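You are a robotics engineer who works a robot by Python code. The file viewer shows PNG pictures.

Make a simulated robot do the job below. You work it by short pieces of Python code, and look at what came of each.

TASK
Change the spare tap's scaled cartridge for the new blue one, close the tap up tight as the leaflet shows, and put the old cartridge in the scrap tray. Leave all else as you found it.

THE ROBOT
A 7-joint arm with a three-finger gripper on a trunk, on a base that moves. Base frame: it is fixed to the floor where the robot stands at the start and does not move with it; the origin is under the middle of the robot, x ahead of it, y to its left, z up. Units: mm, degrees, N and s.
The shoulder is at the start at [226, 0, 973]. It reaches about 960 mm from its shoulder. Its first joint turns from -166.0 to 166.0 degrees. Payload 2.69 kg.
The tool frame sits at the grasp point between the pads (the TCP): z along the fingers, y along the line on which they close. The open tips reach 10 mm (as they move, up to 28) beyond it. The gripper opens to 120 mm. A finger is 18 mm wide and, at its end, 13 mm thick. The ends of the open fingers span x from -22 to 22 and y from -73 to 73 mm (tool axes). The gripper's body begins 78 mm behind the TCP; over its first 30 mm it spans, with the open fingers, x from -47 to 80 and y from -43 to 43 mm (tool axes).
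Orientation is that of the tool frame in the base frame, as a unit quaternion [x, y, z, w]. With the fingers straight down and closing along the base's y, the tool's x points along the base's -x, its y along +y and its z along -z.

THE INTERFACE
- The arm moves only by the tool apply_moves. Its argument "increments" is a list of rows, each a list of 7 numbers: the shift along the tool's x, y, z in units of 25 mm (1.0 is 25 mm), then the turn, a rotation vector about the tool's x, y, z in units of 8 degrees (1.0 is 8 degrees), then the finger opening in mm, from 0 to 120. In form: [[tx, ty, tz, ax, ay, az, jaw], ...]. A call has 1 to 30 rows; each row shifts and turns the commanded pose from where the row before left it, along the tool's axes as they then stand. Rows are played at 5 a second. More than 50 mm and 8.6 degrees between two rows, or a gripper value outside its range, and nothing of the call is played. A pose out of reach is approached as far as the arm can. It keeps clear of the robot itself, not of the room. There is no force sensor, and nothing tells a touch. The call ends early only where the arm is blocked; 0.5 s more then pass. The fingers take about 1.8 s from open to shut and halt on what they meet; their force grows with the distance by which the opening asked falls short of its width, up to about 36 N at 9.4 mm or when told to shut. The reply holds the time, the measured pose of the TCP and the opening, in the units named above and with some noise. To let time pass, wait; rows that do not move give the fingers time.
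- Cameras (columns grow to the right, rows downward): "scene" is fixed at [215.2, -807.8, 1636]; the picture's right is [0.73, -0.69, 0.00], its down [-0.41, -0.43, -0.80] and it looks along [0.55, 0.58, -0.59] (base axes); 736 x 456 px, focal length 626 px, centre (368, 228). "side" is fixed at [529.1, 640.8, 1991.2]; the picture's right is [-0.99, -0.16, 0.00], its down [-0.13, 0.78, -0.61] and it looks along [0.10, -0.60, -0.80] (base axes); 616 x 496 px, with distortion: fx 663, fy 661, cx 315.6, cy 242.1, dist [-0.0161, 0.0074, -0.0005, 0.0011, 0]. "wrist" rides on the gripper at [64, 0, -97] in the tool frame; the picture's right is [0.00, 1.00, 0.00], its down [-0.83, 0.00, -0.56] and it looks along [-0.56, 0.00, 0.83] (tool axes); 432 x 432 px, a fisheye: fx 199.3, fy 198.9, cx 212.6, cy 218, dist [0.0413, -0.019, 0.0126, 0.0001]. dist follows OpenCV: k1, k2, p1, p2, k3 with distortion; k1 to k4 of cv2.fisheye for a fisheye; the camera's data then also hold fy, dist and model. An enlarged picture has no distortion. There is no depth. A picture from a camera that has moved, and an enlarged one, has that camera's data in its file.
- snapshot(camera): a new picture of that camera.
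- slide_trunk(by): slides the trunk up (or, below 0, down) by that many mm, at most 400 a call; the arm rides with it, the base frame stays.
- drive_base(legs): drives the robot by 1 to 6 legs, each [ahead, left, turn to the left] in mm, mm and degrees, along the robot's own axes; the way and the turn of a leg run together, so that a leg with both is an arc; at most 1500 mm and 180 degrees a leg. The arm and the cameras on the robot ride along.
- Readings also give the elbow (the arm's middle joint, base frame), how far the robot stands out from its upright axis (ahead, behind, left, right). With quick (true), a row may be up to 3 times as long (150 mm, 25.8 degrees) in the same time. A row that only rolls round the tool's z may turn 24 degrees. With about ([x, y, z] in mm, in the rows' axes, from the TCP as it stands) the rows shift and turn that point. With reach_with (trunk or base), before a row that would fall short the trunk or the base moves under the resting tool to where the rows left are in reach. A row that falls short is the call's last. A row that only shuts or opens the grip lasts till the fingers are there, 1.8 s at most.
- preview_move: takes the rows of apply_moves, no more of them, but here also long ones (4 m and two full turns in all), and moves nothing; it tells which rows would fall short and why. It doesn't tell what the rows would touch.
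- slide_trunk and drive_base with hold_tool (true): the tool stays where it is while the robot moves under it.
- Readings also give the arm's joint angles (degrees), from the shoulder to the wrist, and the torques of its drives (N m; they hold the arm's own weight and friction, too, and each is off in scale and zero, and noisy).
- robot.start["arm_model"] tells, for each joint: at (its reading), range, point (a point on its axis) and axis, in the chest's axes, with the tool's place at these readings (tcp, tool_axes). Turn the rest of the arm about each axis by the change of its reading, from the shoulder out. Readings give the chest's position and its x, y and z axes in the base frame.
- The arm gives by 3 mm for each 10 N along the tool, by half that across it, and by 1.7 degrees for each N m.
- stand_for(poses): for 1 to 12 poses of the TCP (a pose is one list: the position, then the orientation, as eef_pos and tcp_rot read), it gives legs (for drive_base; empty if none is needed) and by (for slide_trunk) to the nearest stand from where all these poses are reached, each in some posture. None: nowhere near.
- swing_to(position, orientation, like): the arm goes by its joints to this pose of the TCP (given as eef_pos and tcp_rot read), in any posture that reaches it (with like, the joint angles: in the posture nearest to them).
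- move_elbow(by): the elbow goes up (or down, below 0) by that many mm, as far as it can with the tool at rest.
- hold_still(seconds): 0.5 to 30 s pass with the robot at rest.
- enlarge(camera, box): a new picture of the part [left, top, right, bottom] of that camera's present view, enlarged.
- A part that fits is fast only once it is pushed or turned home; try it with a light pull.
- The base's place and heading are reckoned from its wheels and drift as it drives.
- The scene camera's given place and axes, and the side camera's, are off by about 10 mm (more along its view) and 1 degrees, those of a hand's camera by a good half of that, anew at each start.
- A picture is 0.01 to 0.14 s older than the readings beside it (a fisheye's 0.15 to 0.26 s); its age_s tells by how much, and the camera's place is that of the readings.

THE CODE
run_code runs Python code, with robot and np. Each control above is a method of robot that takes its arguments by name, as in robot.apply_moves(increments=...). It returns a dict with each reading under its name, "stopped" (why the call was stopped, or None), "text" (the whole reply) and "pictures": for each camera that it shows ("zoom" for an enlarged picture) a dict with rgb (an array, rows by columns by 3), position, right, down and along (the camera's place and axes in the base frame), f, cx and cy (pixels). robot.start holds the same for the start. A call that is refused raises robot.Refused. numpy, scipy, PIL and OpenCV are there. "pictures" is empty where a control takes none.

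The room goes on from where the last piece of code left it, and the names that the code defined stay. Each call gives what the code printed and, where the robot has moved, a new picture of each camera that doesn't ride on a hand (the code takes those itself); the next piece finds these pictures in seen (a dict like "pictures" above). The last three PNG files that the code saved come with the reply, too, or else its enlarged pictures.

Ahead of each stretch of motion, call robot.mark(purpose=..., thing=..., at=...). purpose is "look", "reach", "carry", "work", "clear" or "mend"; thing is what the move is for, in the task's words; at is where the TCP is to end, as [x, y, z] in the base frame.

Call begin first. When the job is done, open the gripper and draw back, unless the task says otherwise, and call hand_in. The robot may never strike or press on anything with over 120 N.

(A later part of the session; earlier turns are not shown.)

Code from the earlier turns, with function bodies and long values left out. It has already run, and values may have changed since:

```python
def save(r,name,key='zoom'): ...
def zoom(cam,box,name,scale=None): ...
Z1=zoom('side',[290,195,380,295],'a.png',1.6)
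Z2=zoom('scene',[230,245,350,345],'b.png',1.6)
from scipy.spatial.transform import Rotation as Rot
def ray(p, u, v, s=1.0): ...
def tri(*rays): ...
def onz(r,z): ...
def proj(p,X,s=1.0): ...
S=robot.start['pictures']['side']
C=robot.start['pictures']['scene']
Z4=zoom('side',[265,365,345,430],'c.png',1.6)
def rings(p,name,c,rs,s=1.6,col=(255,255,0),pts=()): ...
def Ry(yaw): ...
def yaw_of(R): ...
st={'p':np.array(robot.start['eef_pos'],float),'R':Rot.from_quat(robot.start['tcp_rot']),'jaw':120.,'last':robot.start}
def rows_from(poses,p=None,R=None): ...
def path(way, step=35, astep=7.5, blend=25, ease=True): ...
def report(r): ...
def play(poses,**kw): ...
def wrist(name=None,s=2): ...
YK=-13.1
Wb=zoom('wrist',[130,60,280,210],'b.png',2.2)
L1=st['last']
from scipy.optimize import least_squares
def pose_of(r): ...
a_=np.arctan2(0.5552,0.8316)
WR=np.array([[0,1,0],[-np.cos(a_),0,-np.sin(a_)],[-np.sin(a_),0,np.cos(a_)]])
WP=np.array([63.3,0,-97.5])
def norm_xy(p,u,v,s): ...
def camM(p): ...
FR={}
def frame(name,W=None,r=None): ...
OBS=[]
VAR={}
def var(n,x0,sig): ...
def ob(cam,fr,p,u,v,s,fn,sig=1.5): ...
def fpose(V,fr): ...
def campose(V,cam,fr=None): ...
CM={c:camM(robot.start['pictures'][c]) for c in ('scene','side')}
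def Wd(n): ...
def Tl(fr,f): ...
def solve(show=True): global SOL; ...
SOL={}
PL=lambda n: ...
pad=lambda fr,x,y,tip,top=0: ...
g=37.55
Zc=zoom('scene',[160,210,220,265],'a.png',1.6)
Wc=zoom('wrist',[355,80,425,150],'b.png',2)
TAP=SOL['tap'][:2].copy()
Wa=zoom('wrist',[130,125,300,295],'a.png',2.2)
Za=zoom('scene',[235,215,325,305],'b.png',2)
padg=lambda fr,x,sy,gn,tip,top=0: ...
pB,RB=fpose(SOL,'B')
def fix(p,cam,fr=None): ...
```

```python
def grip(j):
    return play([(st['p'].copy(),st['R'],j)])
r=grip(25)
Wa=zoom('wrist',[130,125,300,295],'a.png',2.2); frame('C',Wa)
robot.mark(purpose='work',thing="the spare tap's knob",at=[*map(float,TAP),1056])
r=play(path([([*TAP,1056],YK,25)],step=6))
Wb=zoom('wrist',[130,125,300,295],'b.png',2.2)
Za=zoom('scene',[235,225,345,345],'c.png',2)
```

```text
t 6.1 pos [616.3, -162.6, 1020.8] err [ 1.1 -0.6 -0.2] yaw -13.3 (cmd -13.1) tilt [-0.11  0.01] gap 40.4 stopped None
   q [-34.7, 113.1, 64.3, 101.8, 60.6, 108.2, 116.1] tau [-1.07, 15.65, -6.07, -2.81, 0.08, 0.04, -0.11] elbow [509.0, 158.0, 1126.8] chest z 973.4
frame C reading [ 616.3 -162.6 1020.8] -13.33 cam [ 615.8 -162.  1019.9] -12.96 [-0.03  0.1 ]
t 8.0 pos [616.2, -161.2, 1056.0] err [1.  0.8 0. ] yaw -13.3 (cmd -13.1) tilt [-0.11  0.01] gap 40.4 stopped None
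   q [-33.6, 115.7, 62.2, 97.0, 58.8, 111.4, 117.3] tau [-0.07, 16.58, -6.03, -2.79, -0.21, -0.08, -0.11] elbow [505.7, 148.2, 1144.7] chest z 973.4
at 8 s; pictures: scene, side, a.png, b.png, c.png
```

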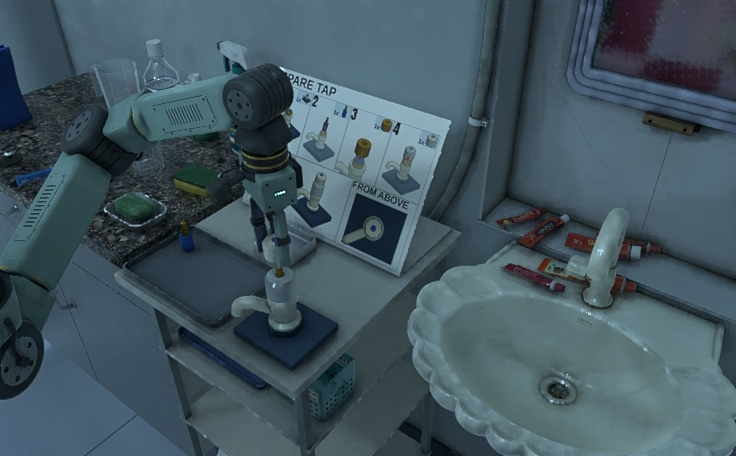

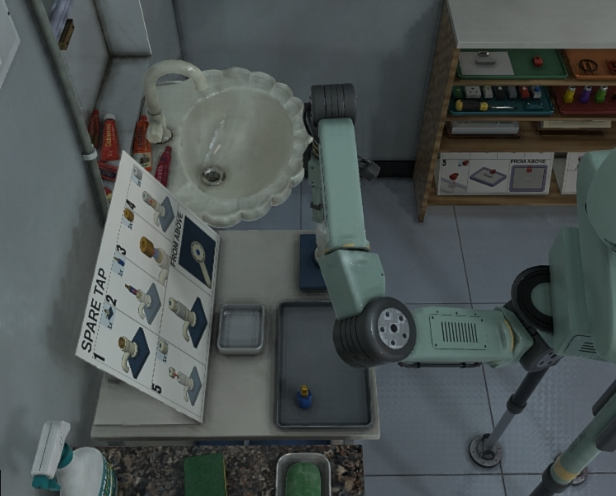

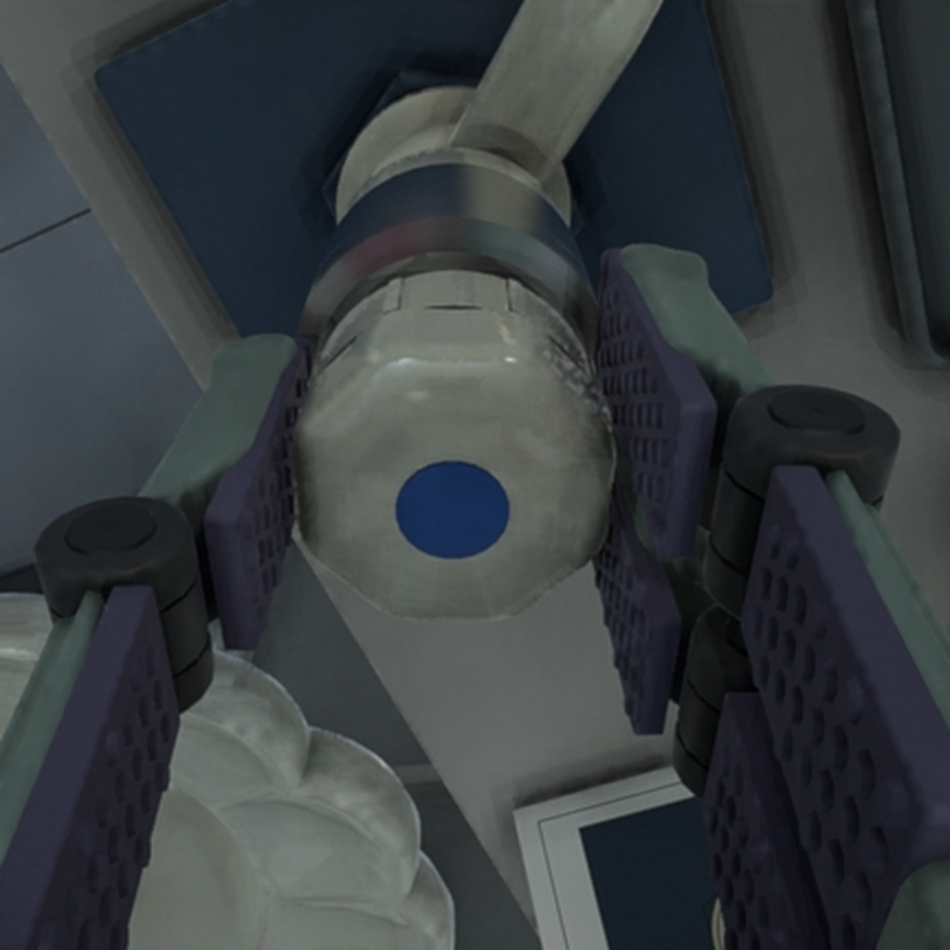

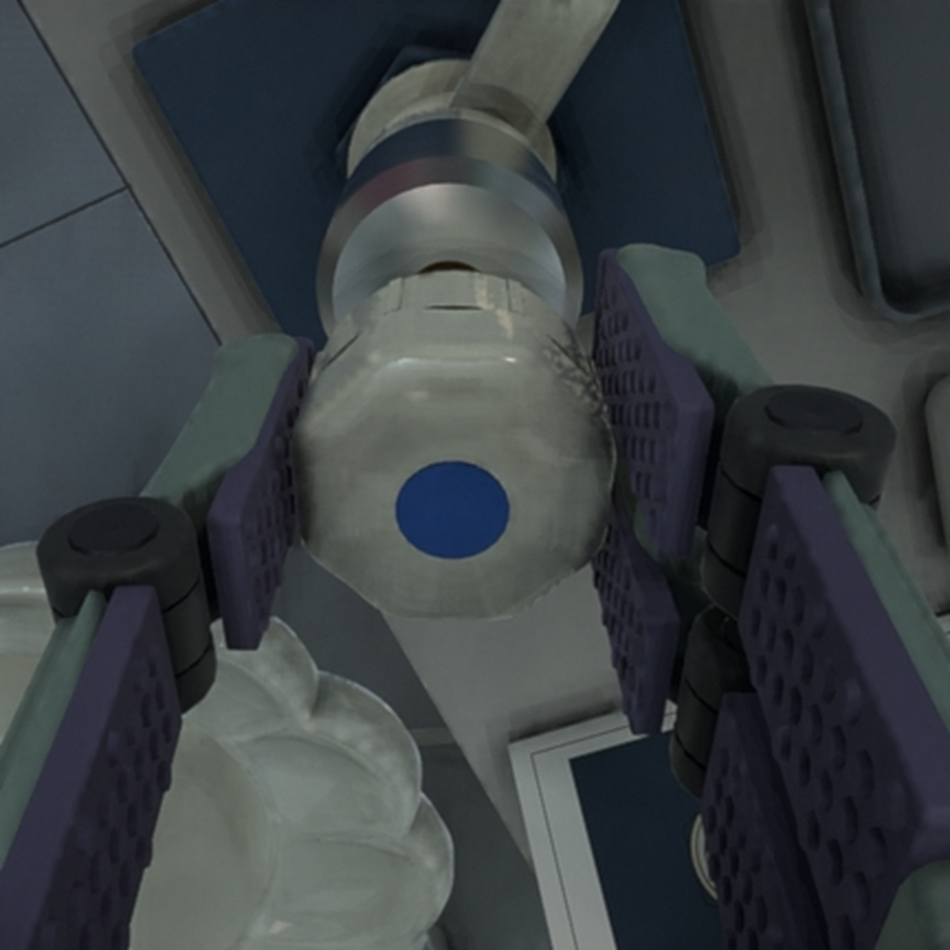

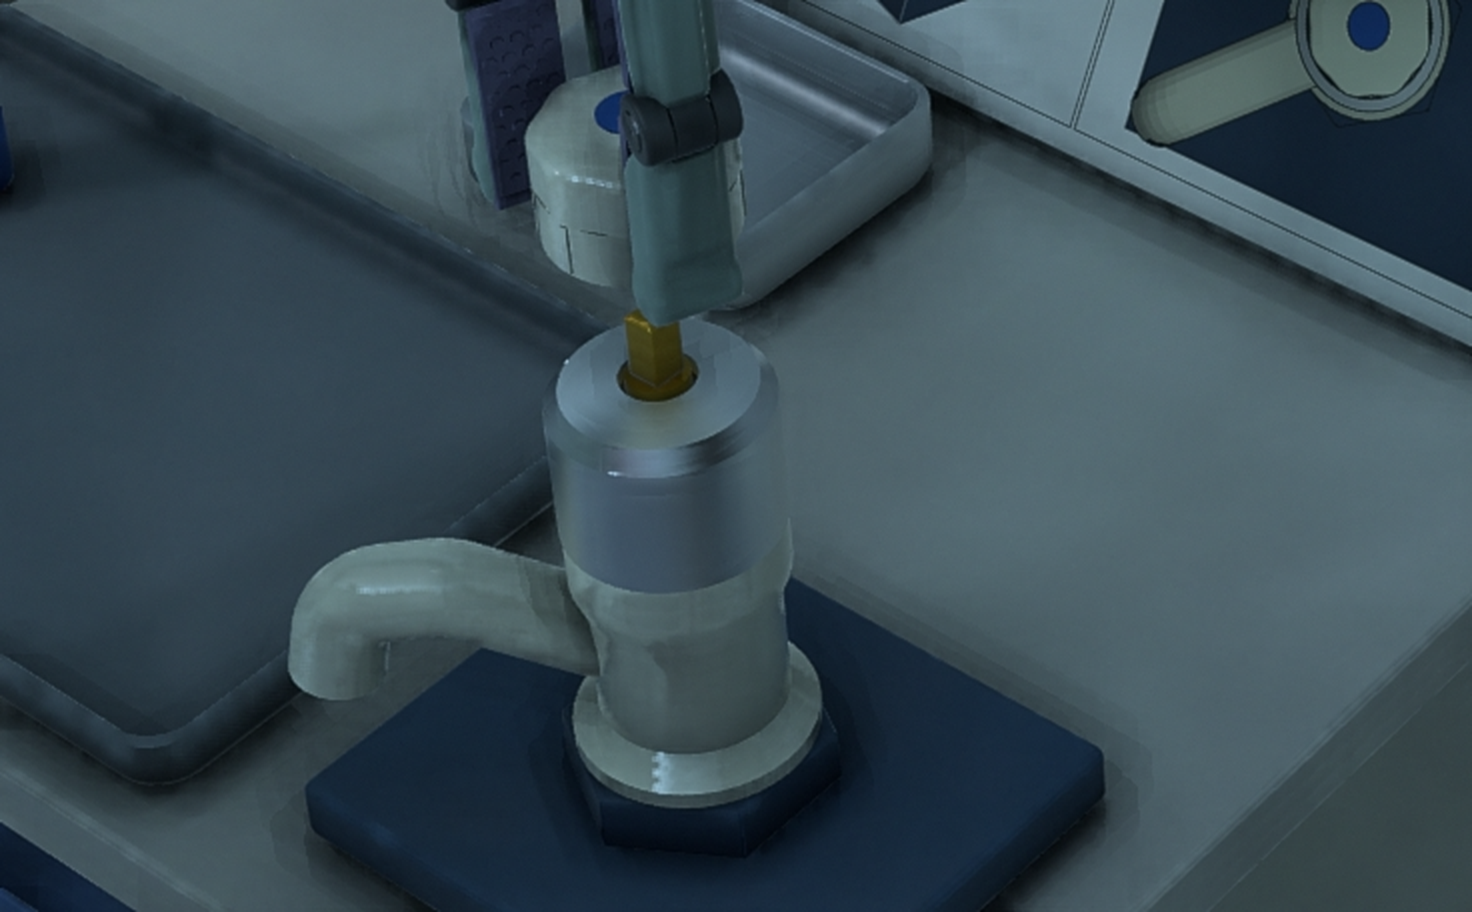

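```python
frame('D',Wb); ZD=Za
ob('wrist','D',Wb,134,48,2.2,PL('P2'),3); ob('wrist','D',Wb,741,253,2.2,PL('P4'),3); ob('wrist','C',Wa,95,72,2.2,PL('P2'),3); ob('wrist','C',Wa,774,298,2.2,PL('P4'),3)
ob('scene',None,ZD,1103,757,2,PL('P1'),3);ob('scene',None,ZD,306,791,2,PL('P3'),3)
var('kn',[0,0,0],5)
ob('wrist','D',Wb,452.5,509,2.2,Tl('D',Wd('kn')),1); ob('wrist','C',Wa,452.5,509,2.2,Tl('C',Wd('kn')),1)
solve(False); print({k:SOL[k].round(1) for k in ('tap','ctip','zpl','kn')})
def fitring(c0,views,free=('x','y','z','r')):
    # views: list of (fixed picture, [(u,v)..], scale); c0=(x,y,z,r)
    idx=['xyzr'.index(k) for k in free]
    def res(a):
        c=np.array(c0,float); c[idx]=a; o=[]
        for p,pts,s in views:
            for u,v in pts:
                oo,d=ray(p,u,v,s); X=oo+d*(c[2]-oo[2])/d[2]; o.append(np.hypot(*(X[:2]-c[:2]))-c[3])
        return o
    s=least_squares(res,np.array(c0,float)[idx]); c=np.array(c0,float); c[idx]=s.x; return c.round(2),s.fun.round(2)
fZc=fix(Zc,'scene'); fZ4=fix(Z4,'side')
cx,cy=SOL['ctip'][:2]
print('cart top',fitring((cx,cy,900,12.5),[(fZc,[(443,335),(470,370),(520,378),(580,358),(614,315)],1.6),(fZ4,[(398,368),(420,418),(485,441),(550,415),(571,362)],1.6)]))
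print('cart bottom',fitring((cx,cy,856,12.5),[(fZc,[(488,535),(520,556),(565,561),(620,543),(654,503)],1.6),(fZ4,[(405,490),(435,525),(486,539),(540,520),(568,480)],1.6)]))
f1=fix(Z1,'side'); f2=fix(Z2,'scene')
rs=[(1021,7),(993,21),(987,20),(949,24.5)]
rings(f1,'a.png',SOL['tap'],rs); rings(f2,'b.png',SOL['tap'],rs)
fS=fix(S,'side')
print('big tray',[onz(ray(fS,*uv),868) for uv in [(277,302),(366,302),(371,427),(277,428)]])
print('small tray',[onz(ray(fS,*uv),880) for uv in [(218,305),(265,305),(264,349),(217,349)]])
```

```text
frame D reading [ 616.2 -161.2 1056. ] -13.33 cam [ 615.6 -160.3 1057.9] -12.96 [-0.1  0.1]
{'tap': array([ 616.1, -162.3, 1020.9]), 'ctip': array([612.3, 147.7, 925.3]), 'zpl': array([872.6]), 'kn': array([-0.8,  0.2, -0.5])}
cart top (array([612.35, 148.05, 896.57,  12.27]), array([ 0.01, -0.04,  0.32, -0.24, -0.19,  0.2 ,  0.22, -0.33,  0.03,
        0.02]))
cart bottom (array([612.65, 148.19, 862.19,  12.35]), array([ 0.24, -0.04,  0.23, -0.1 , -0.28,  0.36,  0.06, -0.24, -0.22,
       -0.01]))
big tray [array([700.9, -48.4, 868. ]), array([527.5, -76. , 868. ]), array([490. , 177.3, 868. ]), array([651.4, 204.9, 868. ])]
small tray [array([811.1, -16.4, 880. ]), array([720.6, -30.8, 880. ]), array([703.1,  63.5, 880. ]), array([789.5,  77.3, 880. ])]
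at 8 s; pictures: a.png, b.png
```

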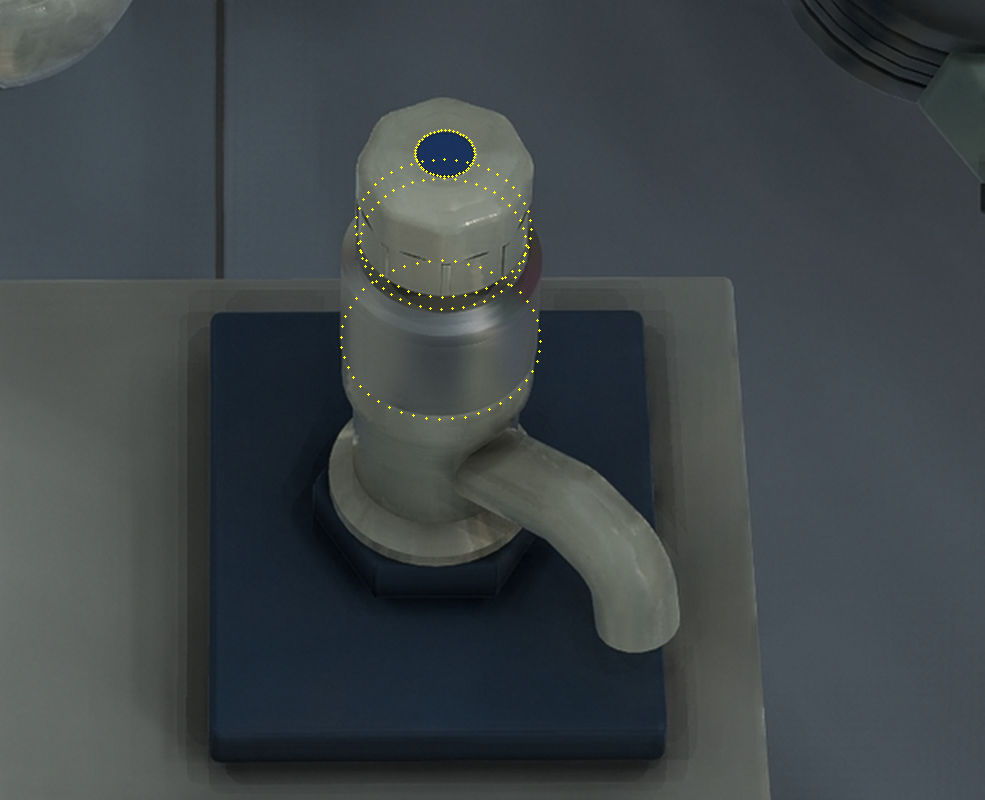

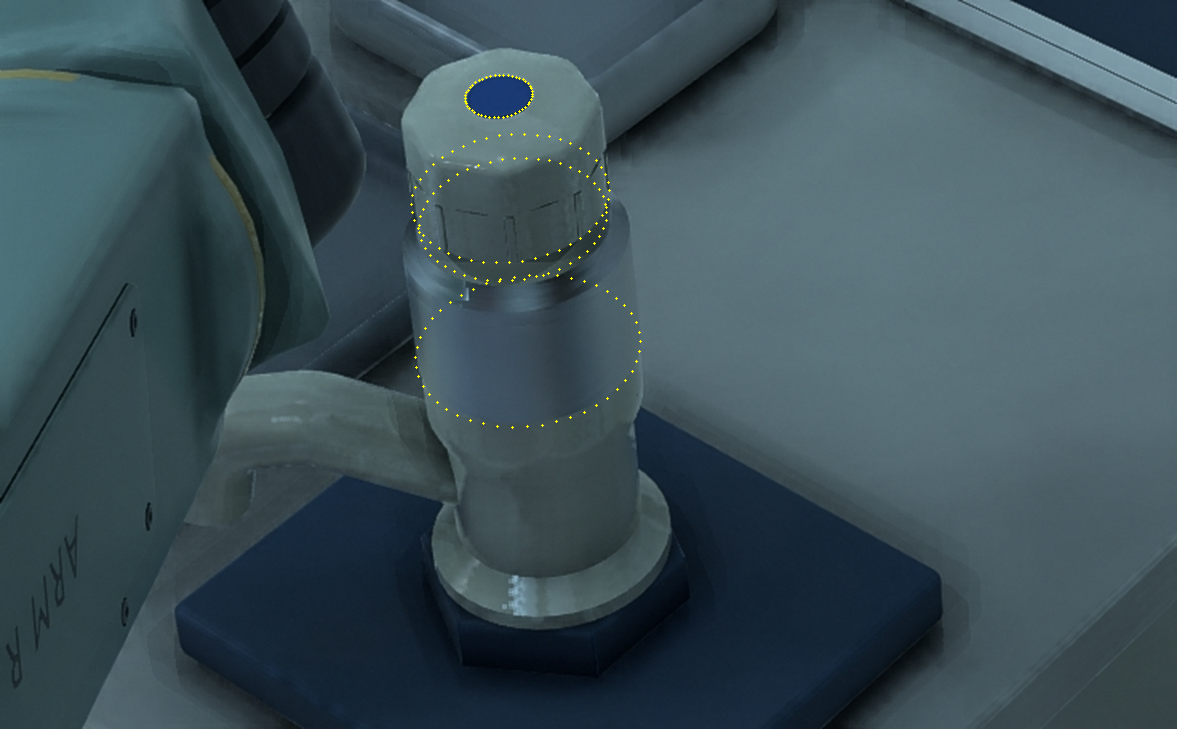

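```python
fC=fix(C,'scene')
print('soap',tri(ray(fC,135,207),ray(fS,303,480)))
print('counter corner',tri(ray(fC,124,258),ray(fS,362,446)))
for n,uv in [('beaker',(146,172)),('jar',(111,147)),('jug',(124,110)),('bottle',(168,122)),('pump',(203,137)),('spray',(243,152)),('razor',(50,172))]: print(n,onz(ray(fC,*uv),890))
U=np.array([.987,.163]);Vv=np.array([-.163,.987]);TC=np.array([592.5,64.5])
slot=lambda u,v:TC+u*U+v*Vv
KS=slot(-40,32); SS=slot(-38,-62); NS=slot(38,-52); print(KS,SS,NS)
pp=path([([*TAP,1066],YK,25),([*KS,1010],YK,25),([*KS,905],YK,25)],step=36,blend=45)
print(len(pp),[p[0].round(0).tolist() for p in pp]); print(robot.preview_move(increments=rows_from(pp))['text'])
```

```text
soap (array([586.3, 296.8, 900.4]), [3.2, 3.2])
counter corner (array([504.1, 210. , 860.6]), [2.7, 2.7])
beaker [671.1 424.2 890. ]
jar [664.6 587.3 890. ]
jug [778.4 753.1 890. ]
bottle [828.8 610.3 890. ]
pump [851.5 478.7 890. ]
spray [881. 349. 890.]
razor [513.8 573.3 890. ]
[547.804  89.564] [565.1    -2.888] [638.482  19.37 ]
12 [[612.0, -151.0, 1064.0], [604.0, -119.0, 1056.0], [595.0, -86.0, 1049.0], [586.0, -53.0, 1042.0], [577.0, -20.0, 1034.0], [568.0, 13.0, 1027.0], [560.0, 45.0, 1020.0], [552.0, 75.0, 1005.0], [548.0, 89.0, 974.0], [548.0, 90.0, 940.0], [548.0, 90.0, 915.0], [548.0, 90.0, 905.0]]
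every row is in reach
at 8 s; pictures: scene, side
```

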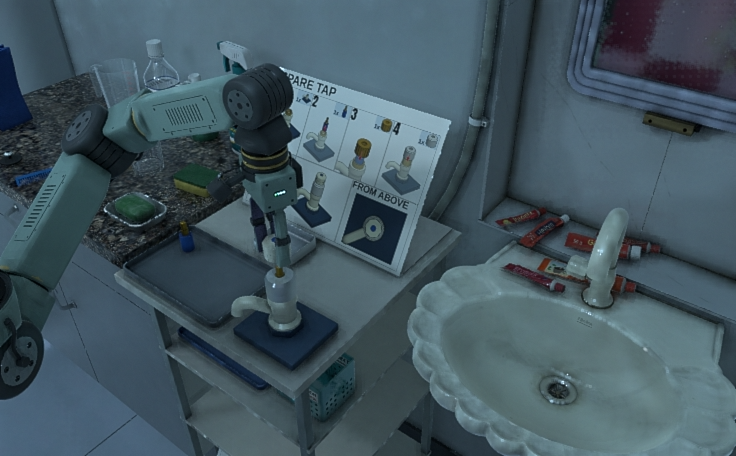

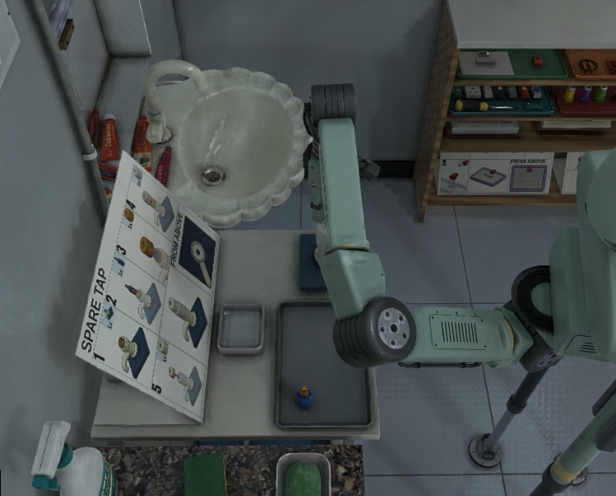

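```python
YT=9.4
robot.mark(purpose='carry',thing="the spare tap's knob",at=[*map(float,KS),889])
r=play(path([([*TAP,1066],YK,25),([*KS,1010],YT,25),([*KS,895],YT,25)],step=36,blend=45))
Wa=zoom('wrist',[130,110,330,310],'a.png',2.2)
Za=zoom('scene',[130,205,240,305],'b.png',2)
Zs=zoom('side',[270,310,390,440],'c.png',2)
```

```text
t 10.8 pos [550.2, 88.8, 895.2] err [ 2.4 -0.8  0.2] yaw 9.4 (cmd 9.4) tilt [ 0.01 -0.11] gap 40.4 stopped None
   q [-83.0, 102.2, 67.7, 129.5, 66.1, 98.7, 119.8] tau [-1.01, 13.63, -5.67, -2.06, -0.07, -0.19, -0.07] elbow [301.6, 343.9, 1061.8] chest z 973.1
at 11 s; pictures: scene, side, a.png, b.png, c.png
```

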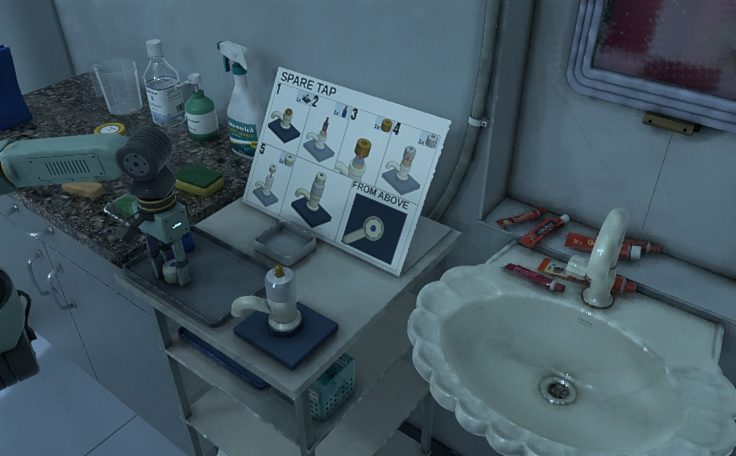

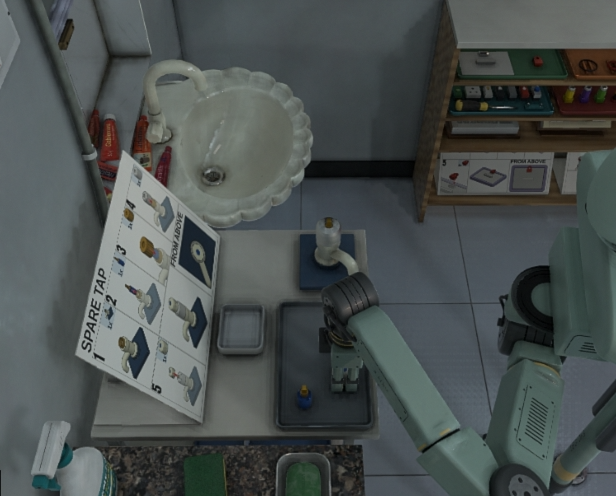

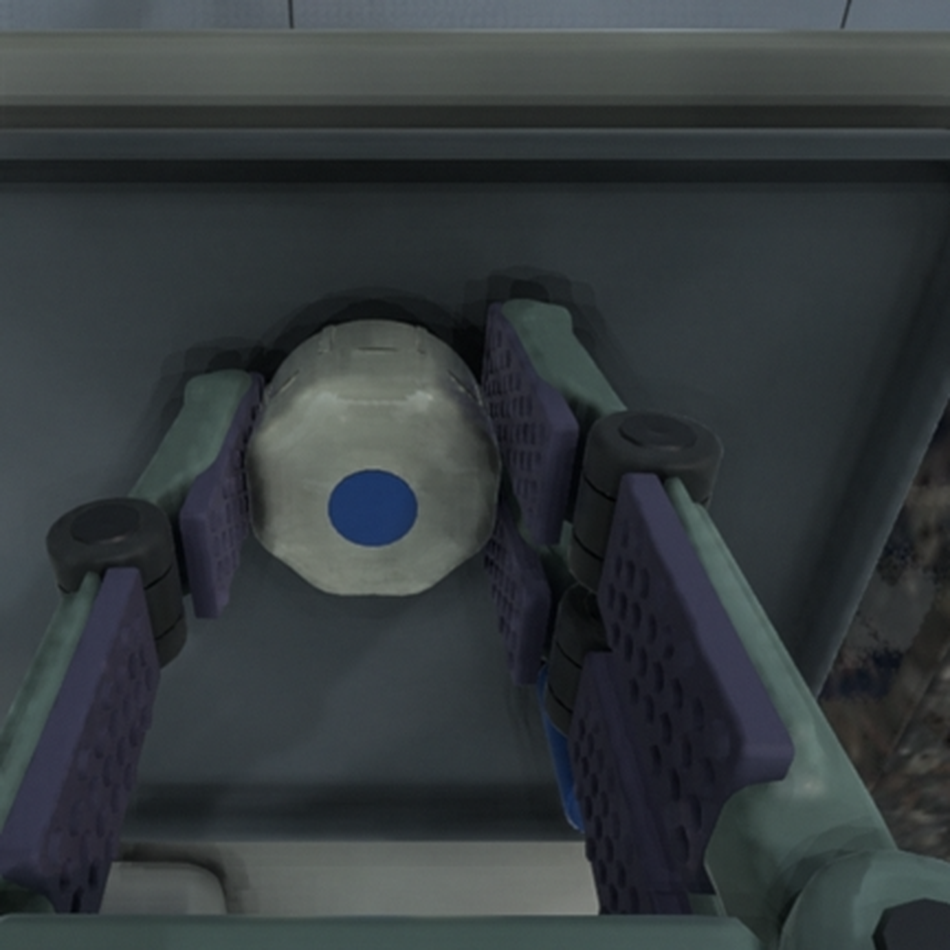

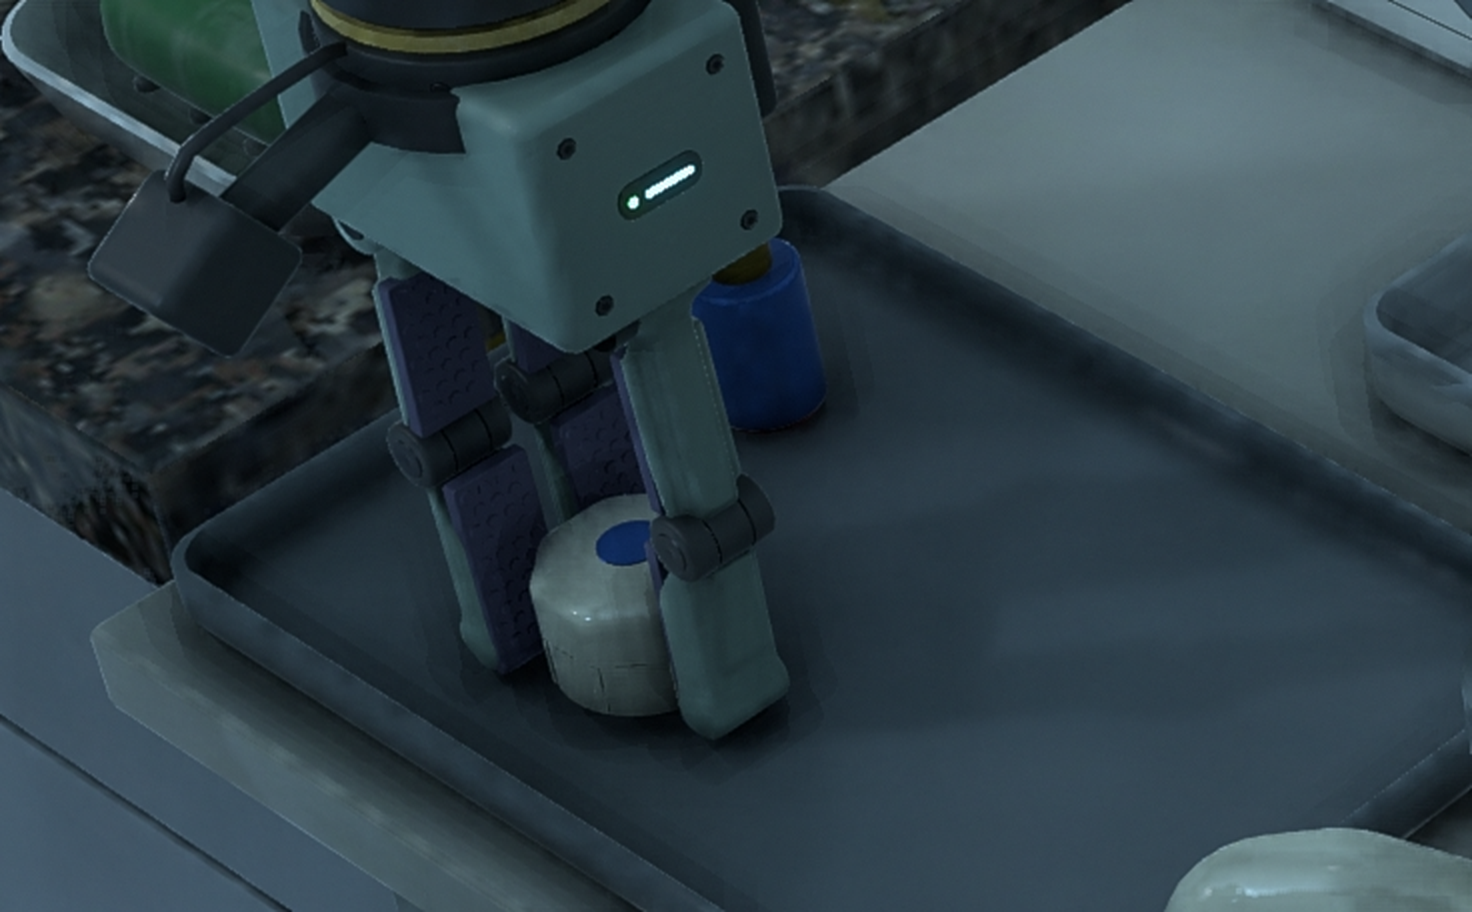

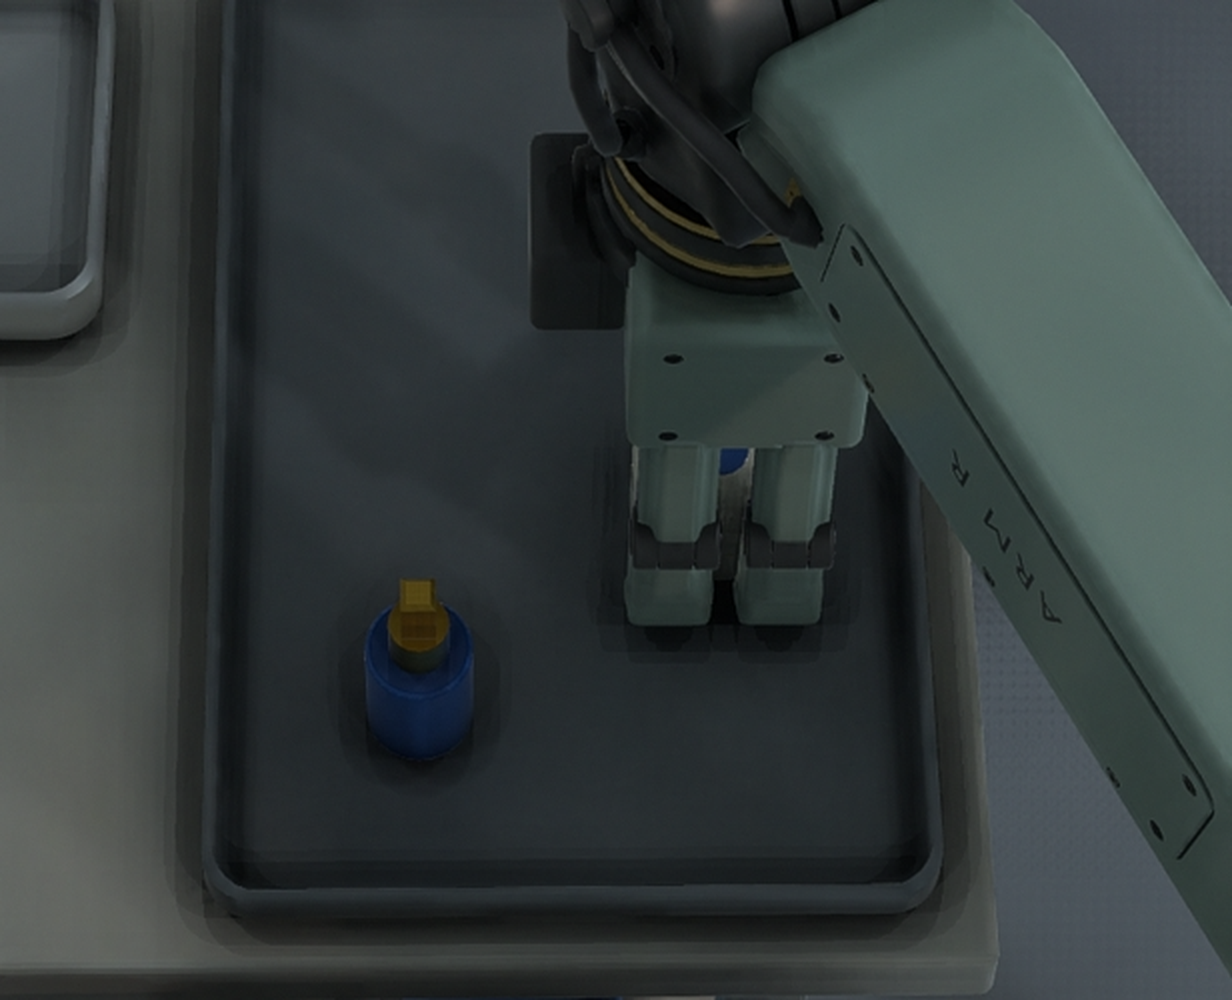

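```python
frame('E',Wa)
ob('scene','E',Za,633,542,2,Tl('E',Wd('kn')),3); ob('wrist','E',Wa,372.5,507.5,2.2,Tl('E',Wd('kn')),1)
var('tip40',[27.5],.7)
ob('scene','E',Za,505,674,2,pad('E',22,20.2,'tip40'),4)
ob('wrist','E',Wa,491,305,2.2,pad('E',22,20.2,'tip40'),3)
ob('side','E',Zs,724,625,2,Tl('E',lambda V:np.array([0,20.2+12.5,V['tip40'][0]-1])),6)
solve(False); print({k:SOL[k].round(1) for k in ('tap','ctip','zpl','kn','tip40')})
fZc=fix(Zc,'scene'); fZ4=fix(Z4,'side')
print('cart bottom',fitring((cx,cy,856,12.5),[(fZc,[(488,535),(520,556),(565,561),(620,543),(654,503)],1.6),(fZ4,[(405,490),(435,525),(486,539),(540,520),(568,480)],1.6)]))
Sp1=zoom('side',[300,205,356,261],'a.png',2)
Sp2=zoom('scene',[245,255,320,315],'b.png',2)
```

```text
frame E reading [550.2  88.8 895.2] 9.4 cam [549.   90.  894.6] 9.63 [-0.08 -0.18]
{'tap': array([ 616.1, -162.3, 1021.6]), 'ctip': array([612. , 150.8, 927.2]), 'zpl': array([873.]), 'kn': array([-1.6,  0. , -0.3]), 'tip40': array([27.6])}
cart bottom (array([612.26, 151.51, 863.96,  12.38]), array([ 0.31, -0.03,  0.25, -0.1 , -0.34,  0.42,  0.07, -0.28, -0.27,
       -0.04]))
at 11 s; pictures: a.png, b.png
```

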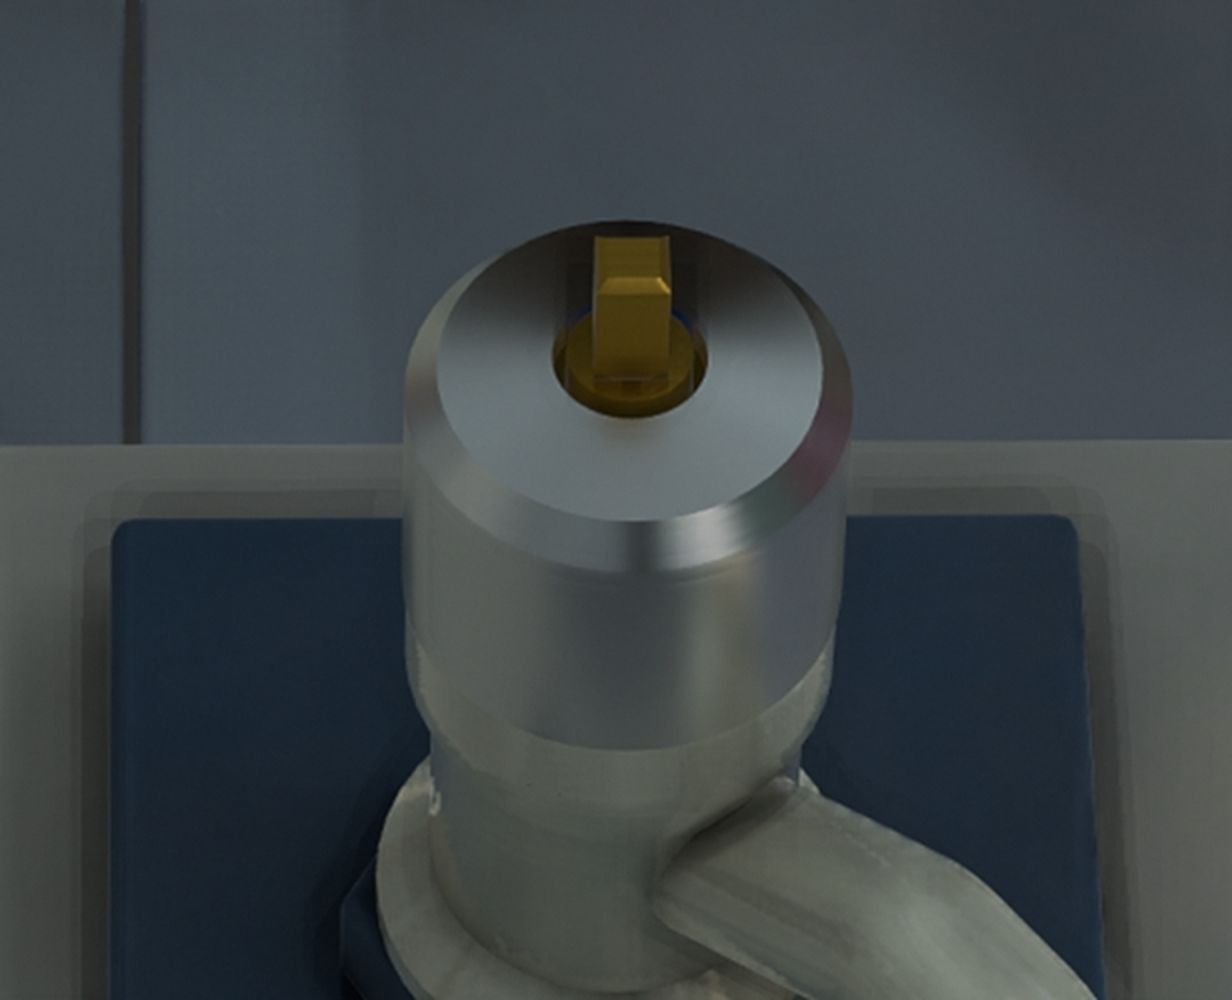

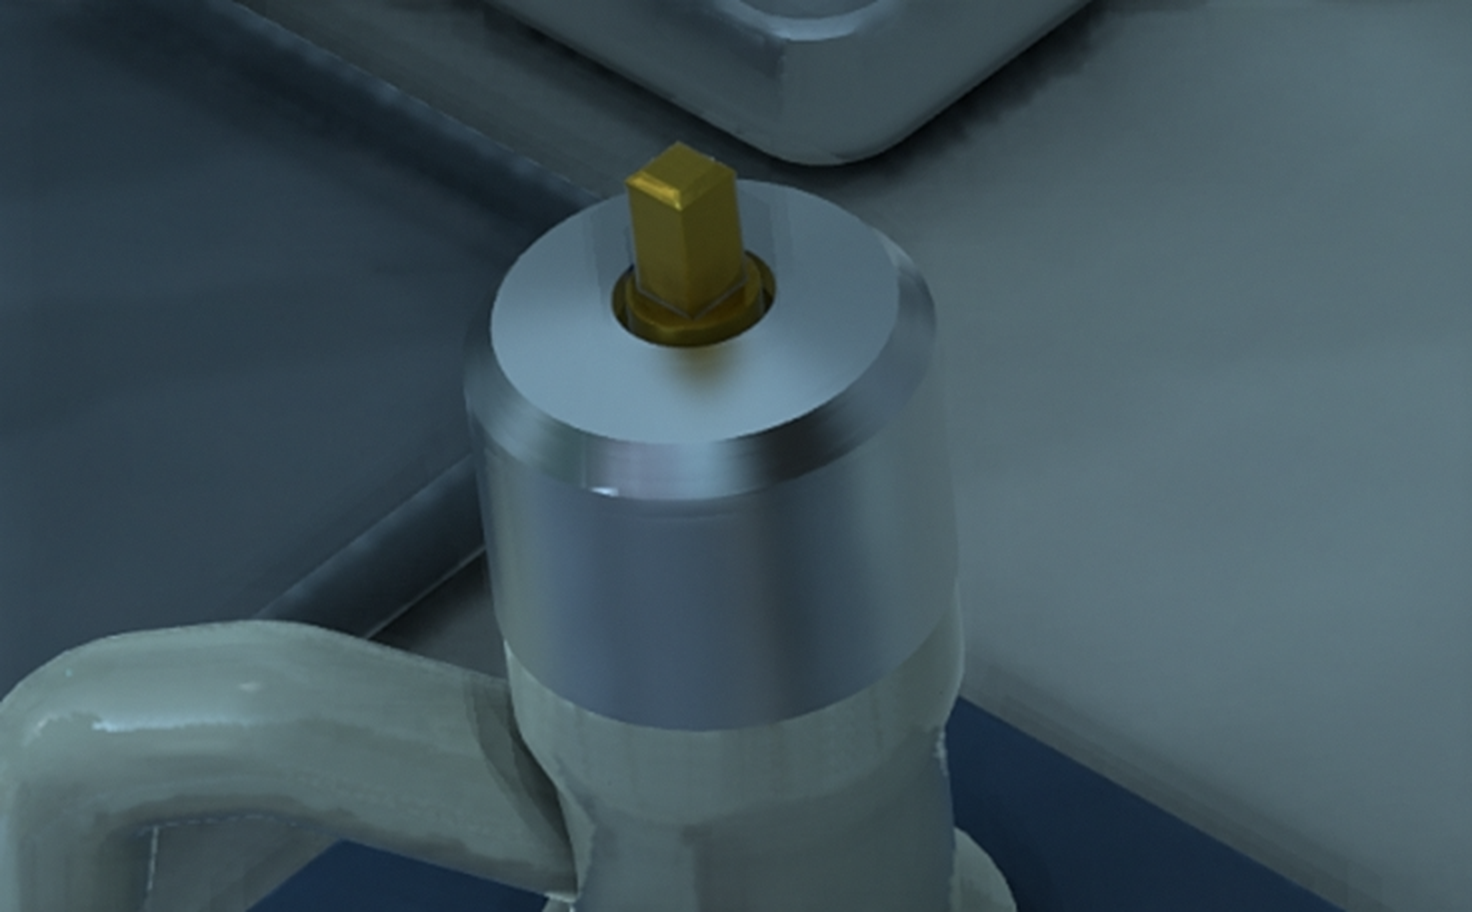

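```python
g1=fix(Sp1,'side');g2=fix(Sp2,'scene');TAP=SOL['tap'][:2].copy()
print('shroud top',fitring((*TAP,988,21),[(g1,[(437,372),(630,220),(822,370),(635,521),(495,478)],2),(g2,[(491,325),(680,443),(898,295),(760,181)],2)]))
print('shroud hole',fitring((*TAP,988,8),[(g1,[(552,357),(631,418),(709,357)],2),(g2,[(611,300),(688,347),(776,288)],2)]))
print('shroud bottom',fitring((*TAP,950,24),[(g1,[(410,625),(500,722),(630,750),(750,722),(833,630)],2),(g2,[(506,645),(580,708),(700,731),(850,697),(945,615)],2)]))
print('spindle top',tri(ray(g1,632,259,2),ray(g2,680,169,2)))
r=play(path([([*KS,889.5],YT,25)],step=4))
robot.mark(purpose='clear',thing="the spare tap's knob",at=[*map(float,KS),950])
r=grip(56)
Wk=zoom('wrist',[130,125,300,295],'a.png',2.2); KN=dict(p=st['p'].copy(),meas=pose_of(r))
```

```text
shroud top (array([ 616.22, -162.02,  986.83,   20.87]), array([-0.05, -0.12,  0.08, -0.08,  0.02, -0.  ,  0.  ,  0.1 ,  0.05]))
shroud hole (array([ 616.18, -162.14,  989.01,    8.49]), array([-0.06,  0.08,  0.09, -0.1 , -0.06,  0.06]))
shroud bottom (array([ 616.4 , -162.  ,  950.34,   24.7 ]), array([-0.02,  0.09, -0.19,  0.17, -0.14,  0.06,  0.07, -0.05, -0.02,
        0.03]))
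spindle top (array([ 616.3, -162.2, 1005.7]), [0.1, 0.1])
t 11.4 pos [548.2, 89.1, 891.9] err [ 0.4 -0.5  2.4] yaw 9.4 (cmd 9.4) tilt [0. 0.] gap 40.4 stopped None
   q [-82.9, 101.9, 68.1, 129.7, 66.6, 98.6, 119.8] tau [-0.17, 12.29, -3.89, -1.29, -0.16, -0.32, -0.1] elbow [300.3, 342.1, 1059.1] chest z 973.3
t 12.2 pos [549.4, 88.1, 890.0] err [ 1.6 -1.5  0.5] yaw 9.4 (cmd 9.4) tilt [0. 0.] gap 55.9 stopped None
   q [-82.9, 101.9, 68.2, 129.8, 66.7, 98.5, 119.7] tau [-0.64, 13.08, -4.49, -1.55, -0.07, -0.02, -0.1] elbow [300.9, 343.6, 1060.3] chest z 973.1
at 12 s; pictures: scene, side, a.png
```

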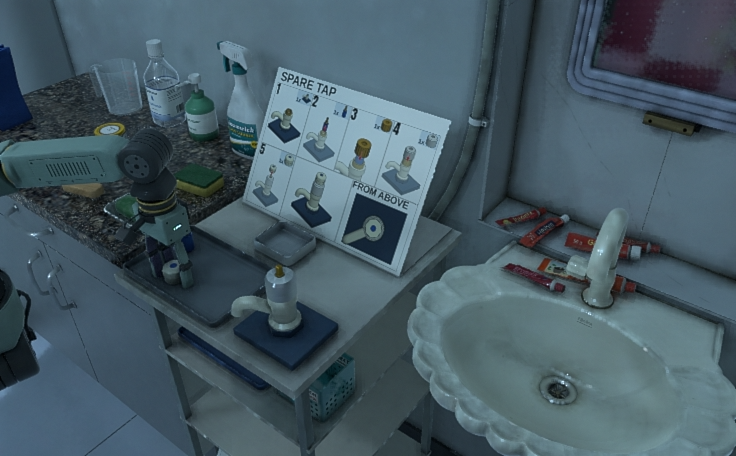

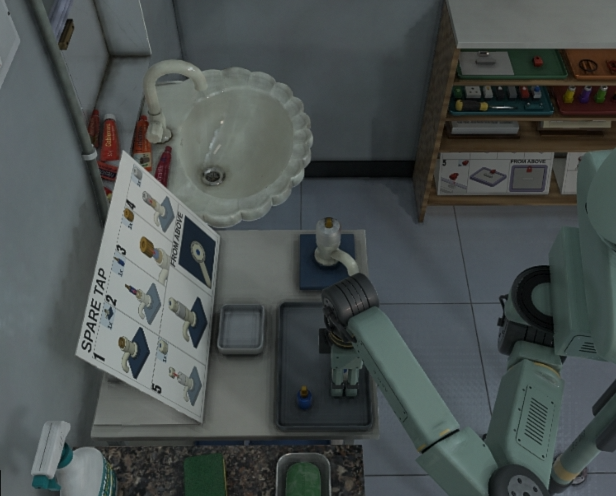

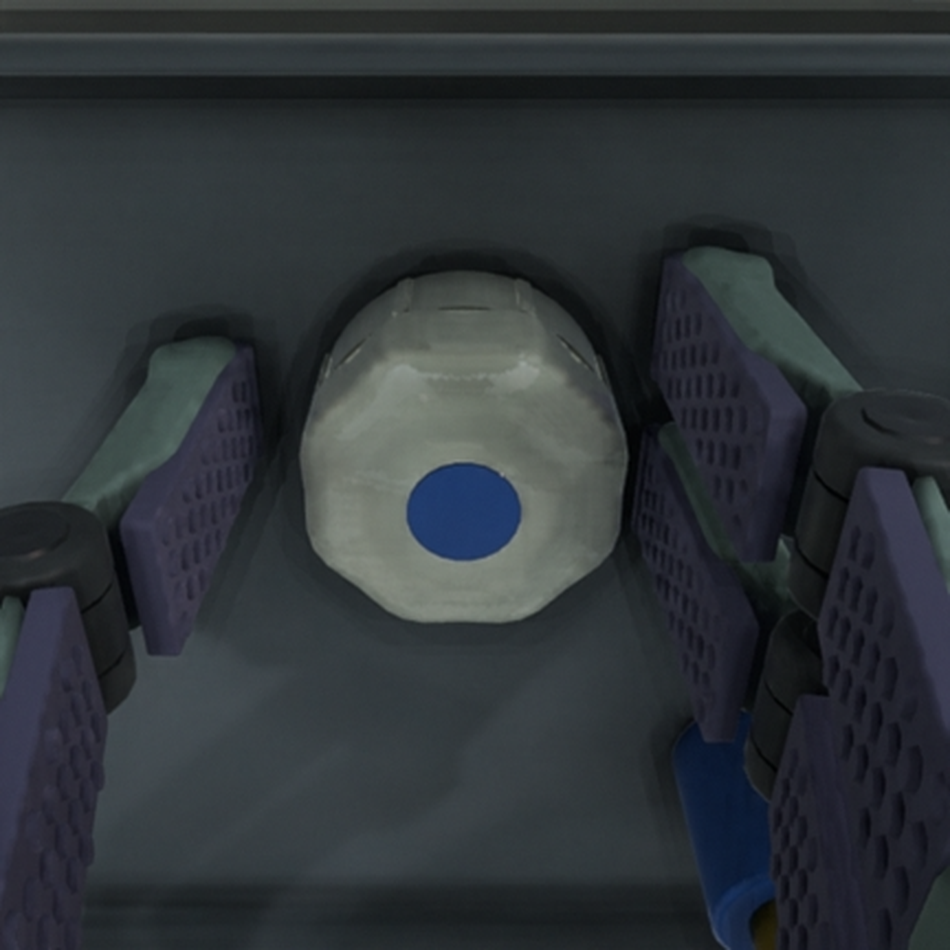

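```python
ZF=863.7
robot.mark(purpose='reach',thing="the spare tap's shroud",at=[*map(float,TAP),984])
OFF=np.array([-1.0,0.0])
r=play(path([([*KS,985],YT,60),([*(TAP+OFF),1085],YT,70),([*(TAP+OFF),984],YT,68)],step=36,blend=42))
Wa=zoom('wrist',[130,125,300,295],'a.png',2.2); frame('F',Wa)
Za=zoom('scene',[235,235,325,325],'b.png',2)
Zs=zoom('side',[270,310,390,440],'c.png',2)
```

```text
t 15.6 pos [616.6, -162.7, 983.7] err [ 1.5 -0.4 -0.3] yaw 9.4 (cmd 9.4) tilt [-0.25  0.21] gap 67.5 stopped None
   q [-37.6, 115.4, 70.3, 105.8, 59.6, 100.3, 95.1] tau [-0.7, 15.37, -6.44, -3.13, -0.24, -0.07, -0.06] elbow [501.8, 171.1, 1139.6] chest z 973.6
frame F reading [ 616.6 -162.7  983.7] 9.4 cam [ 616.1 -162.2  982.4] 9.62 [-0.2   0.12]
at 16 s; pictures: scene, side, a.png, b.png, c.png
```

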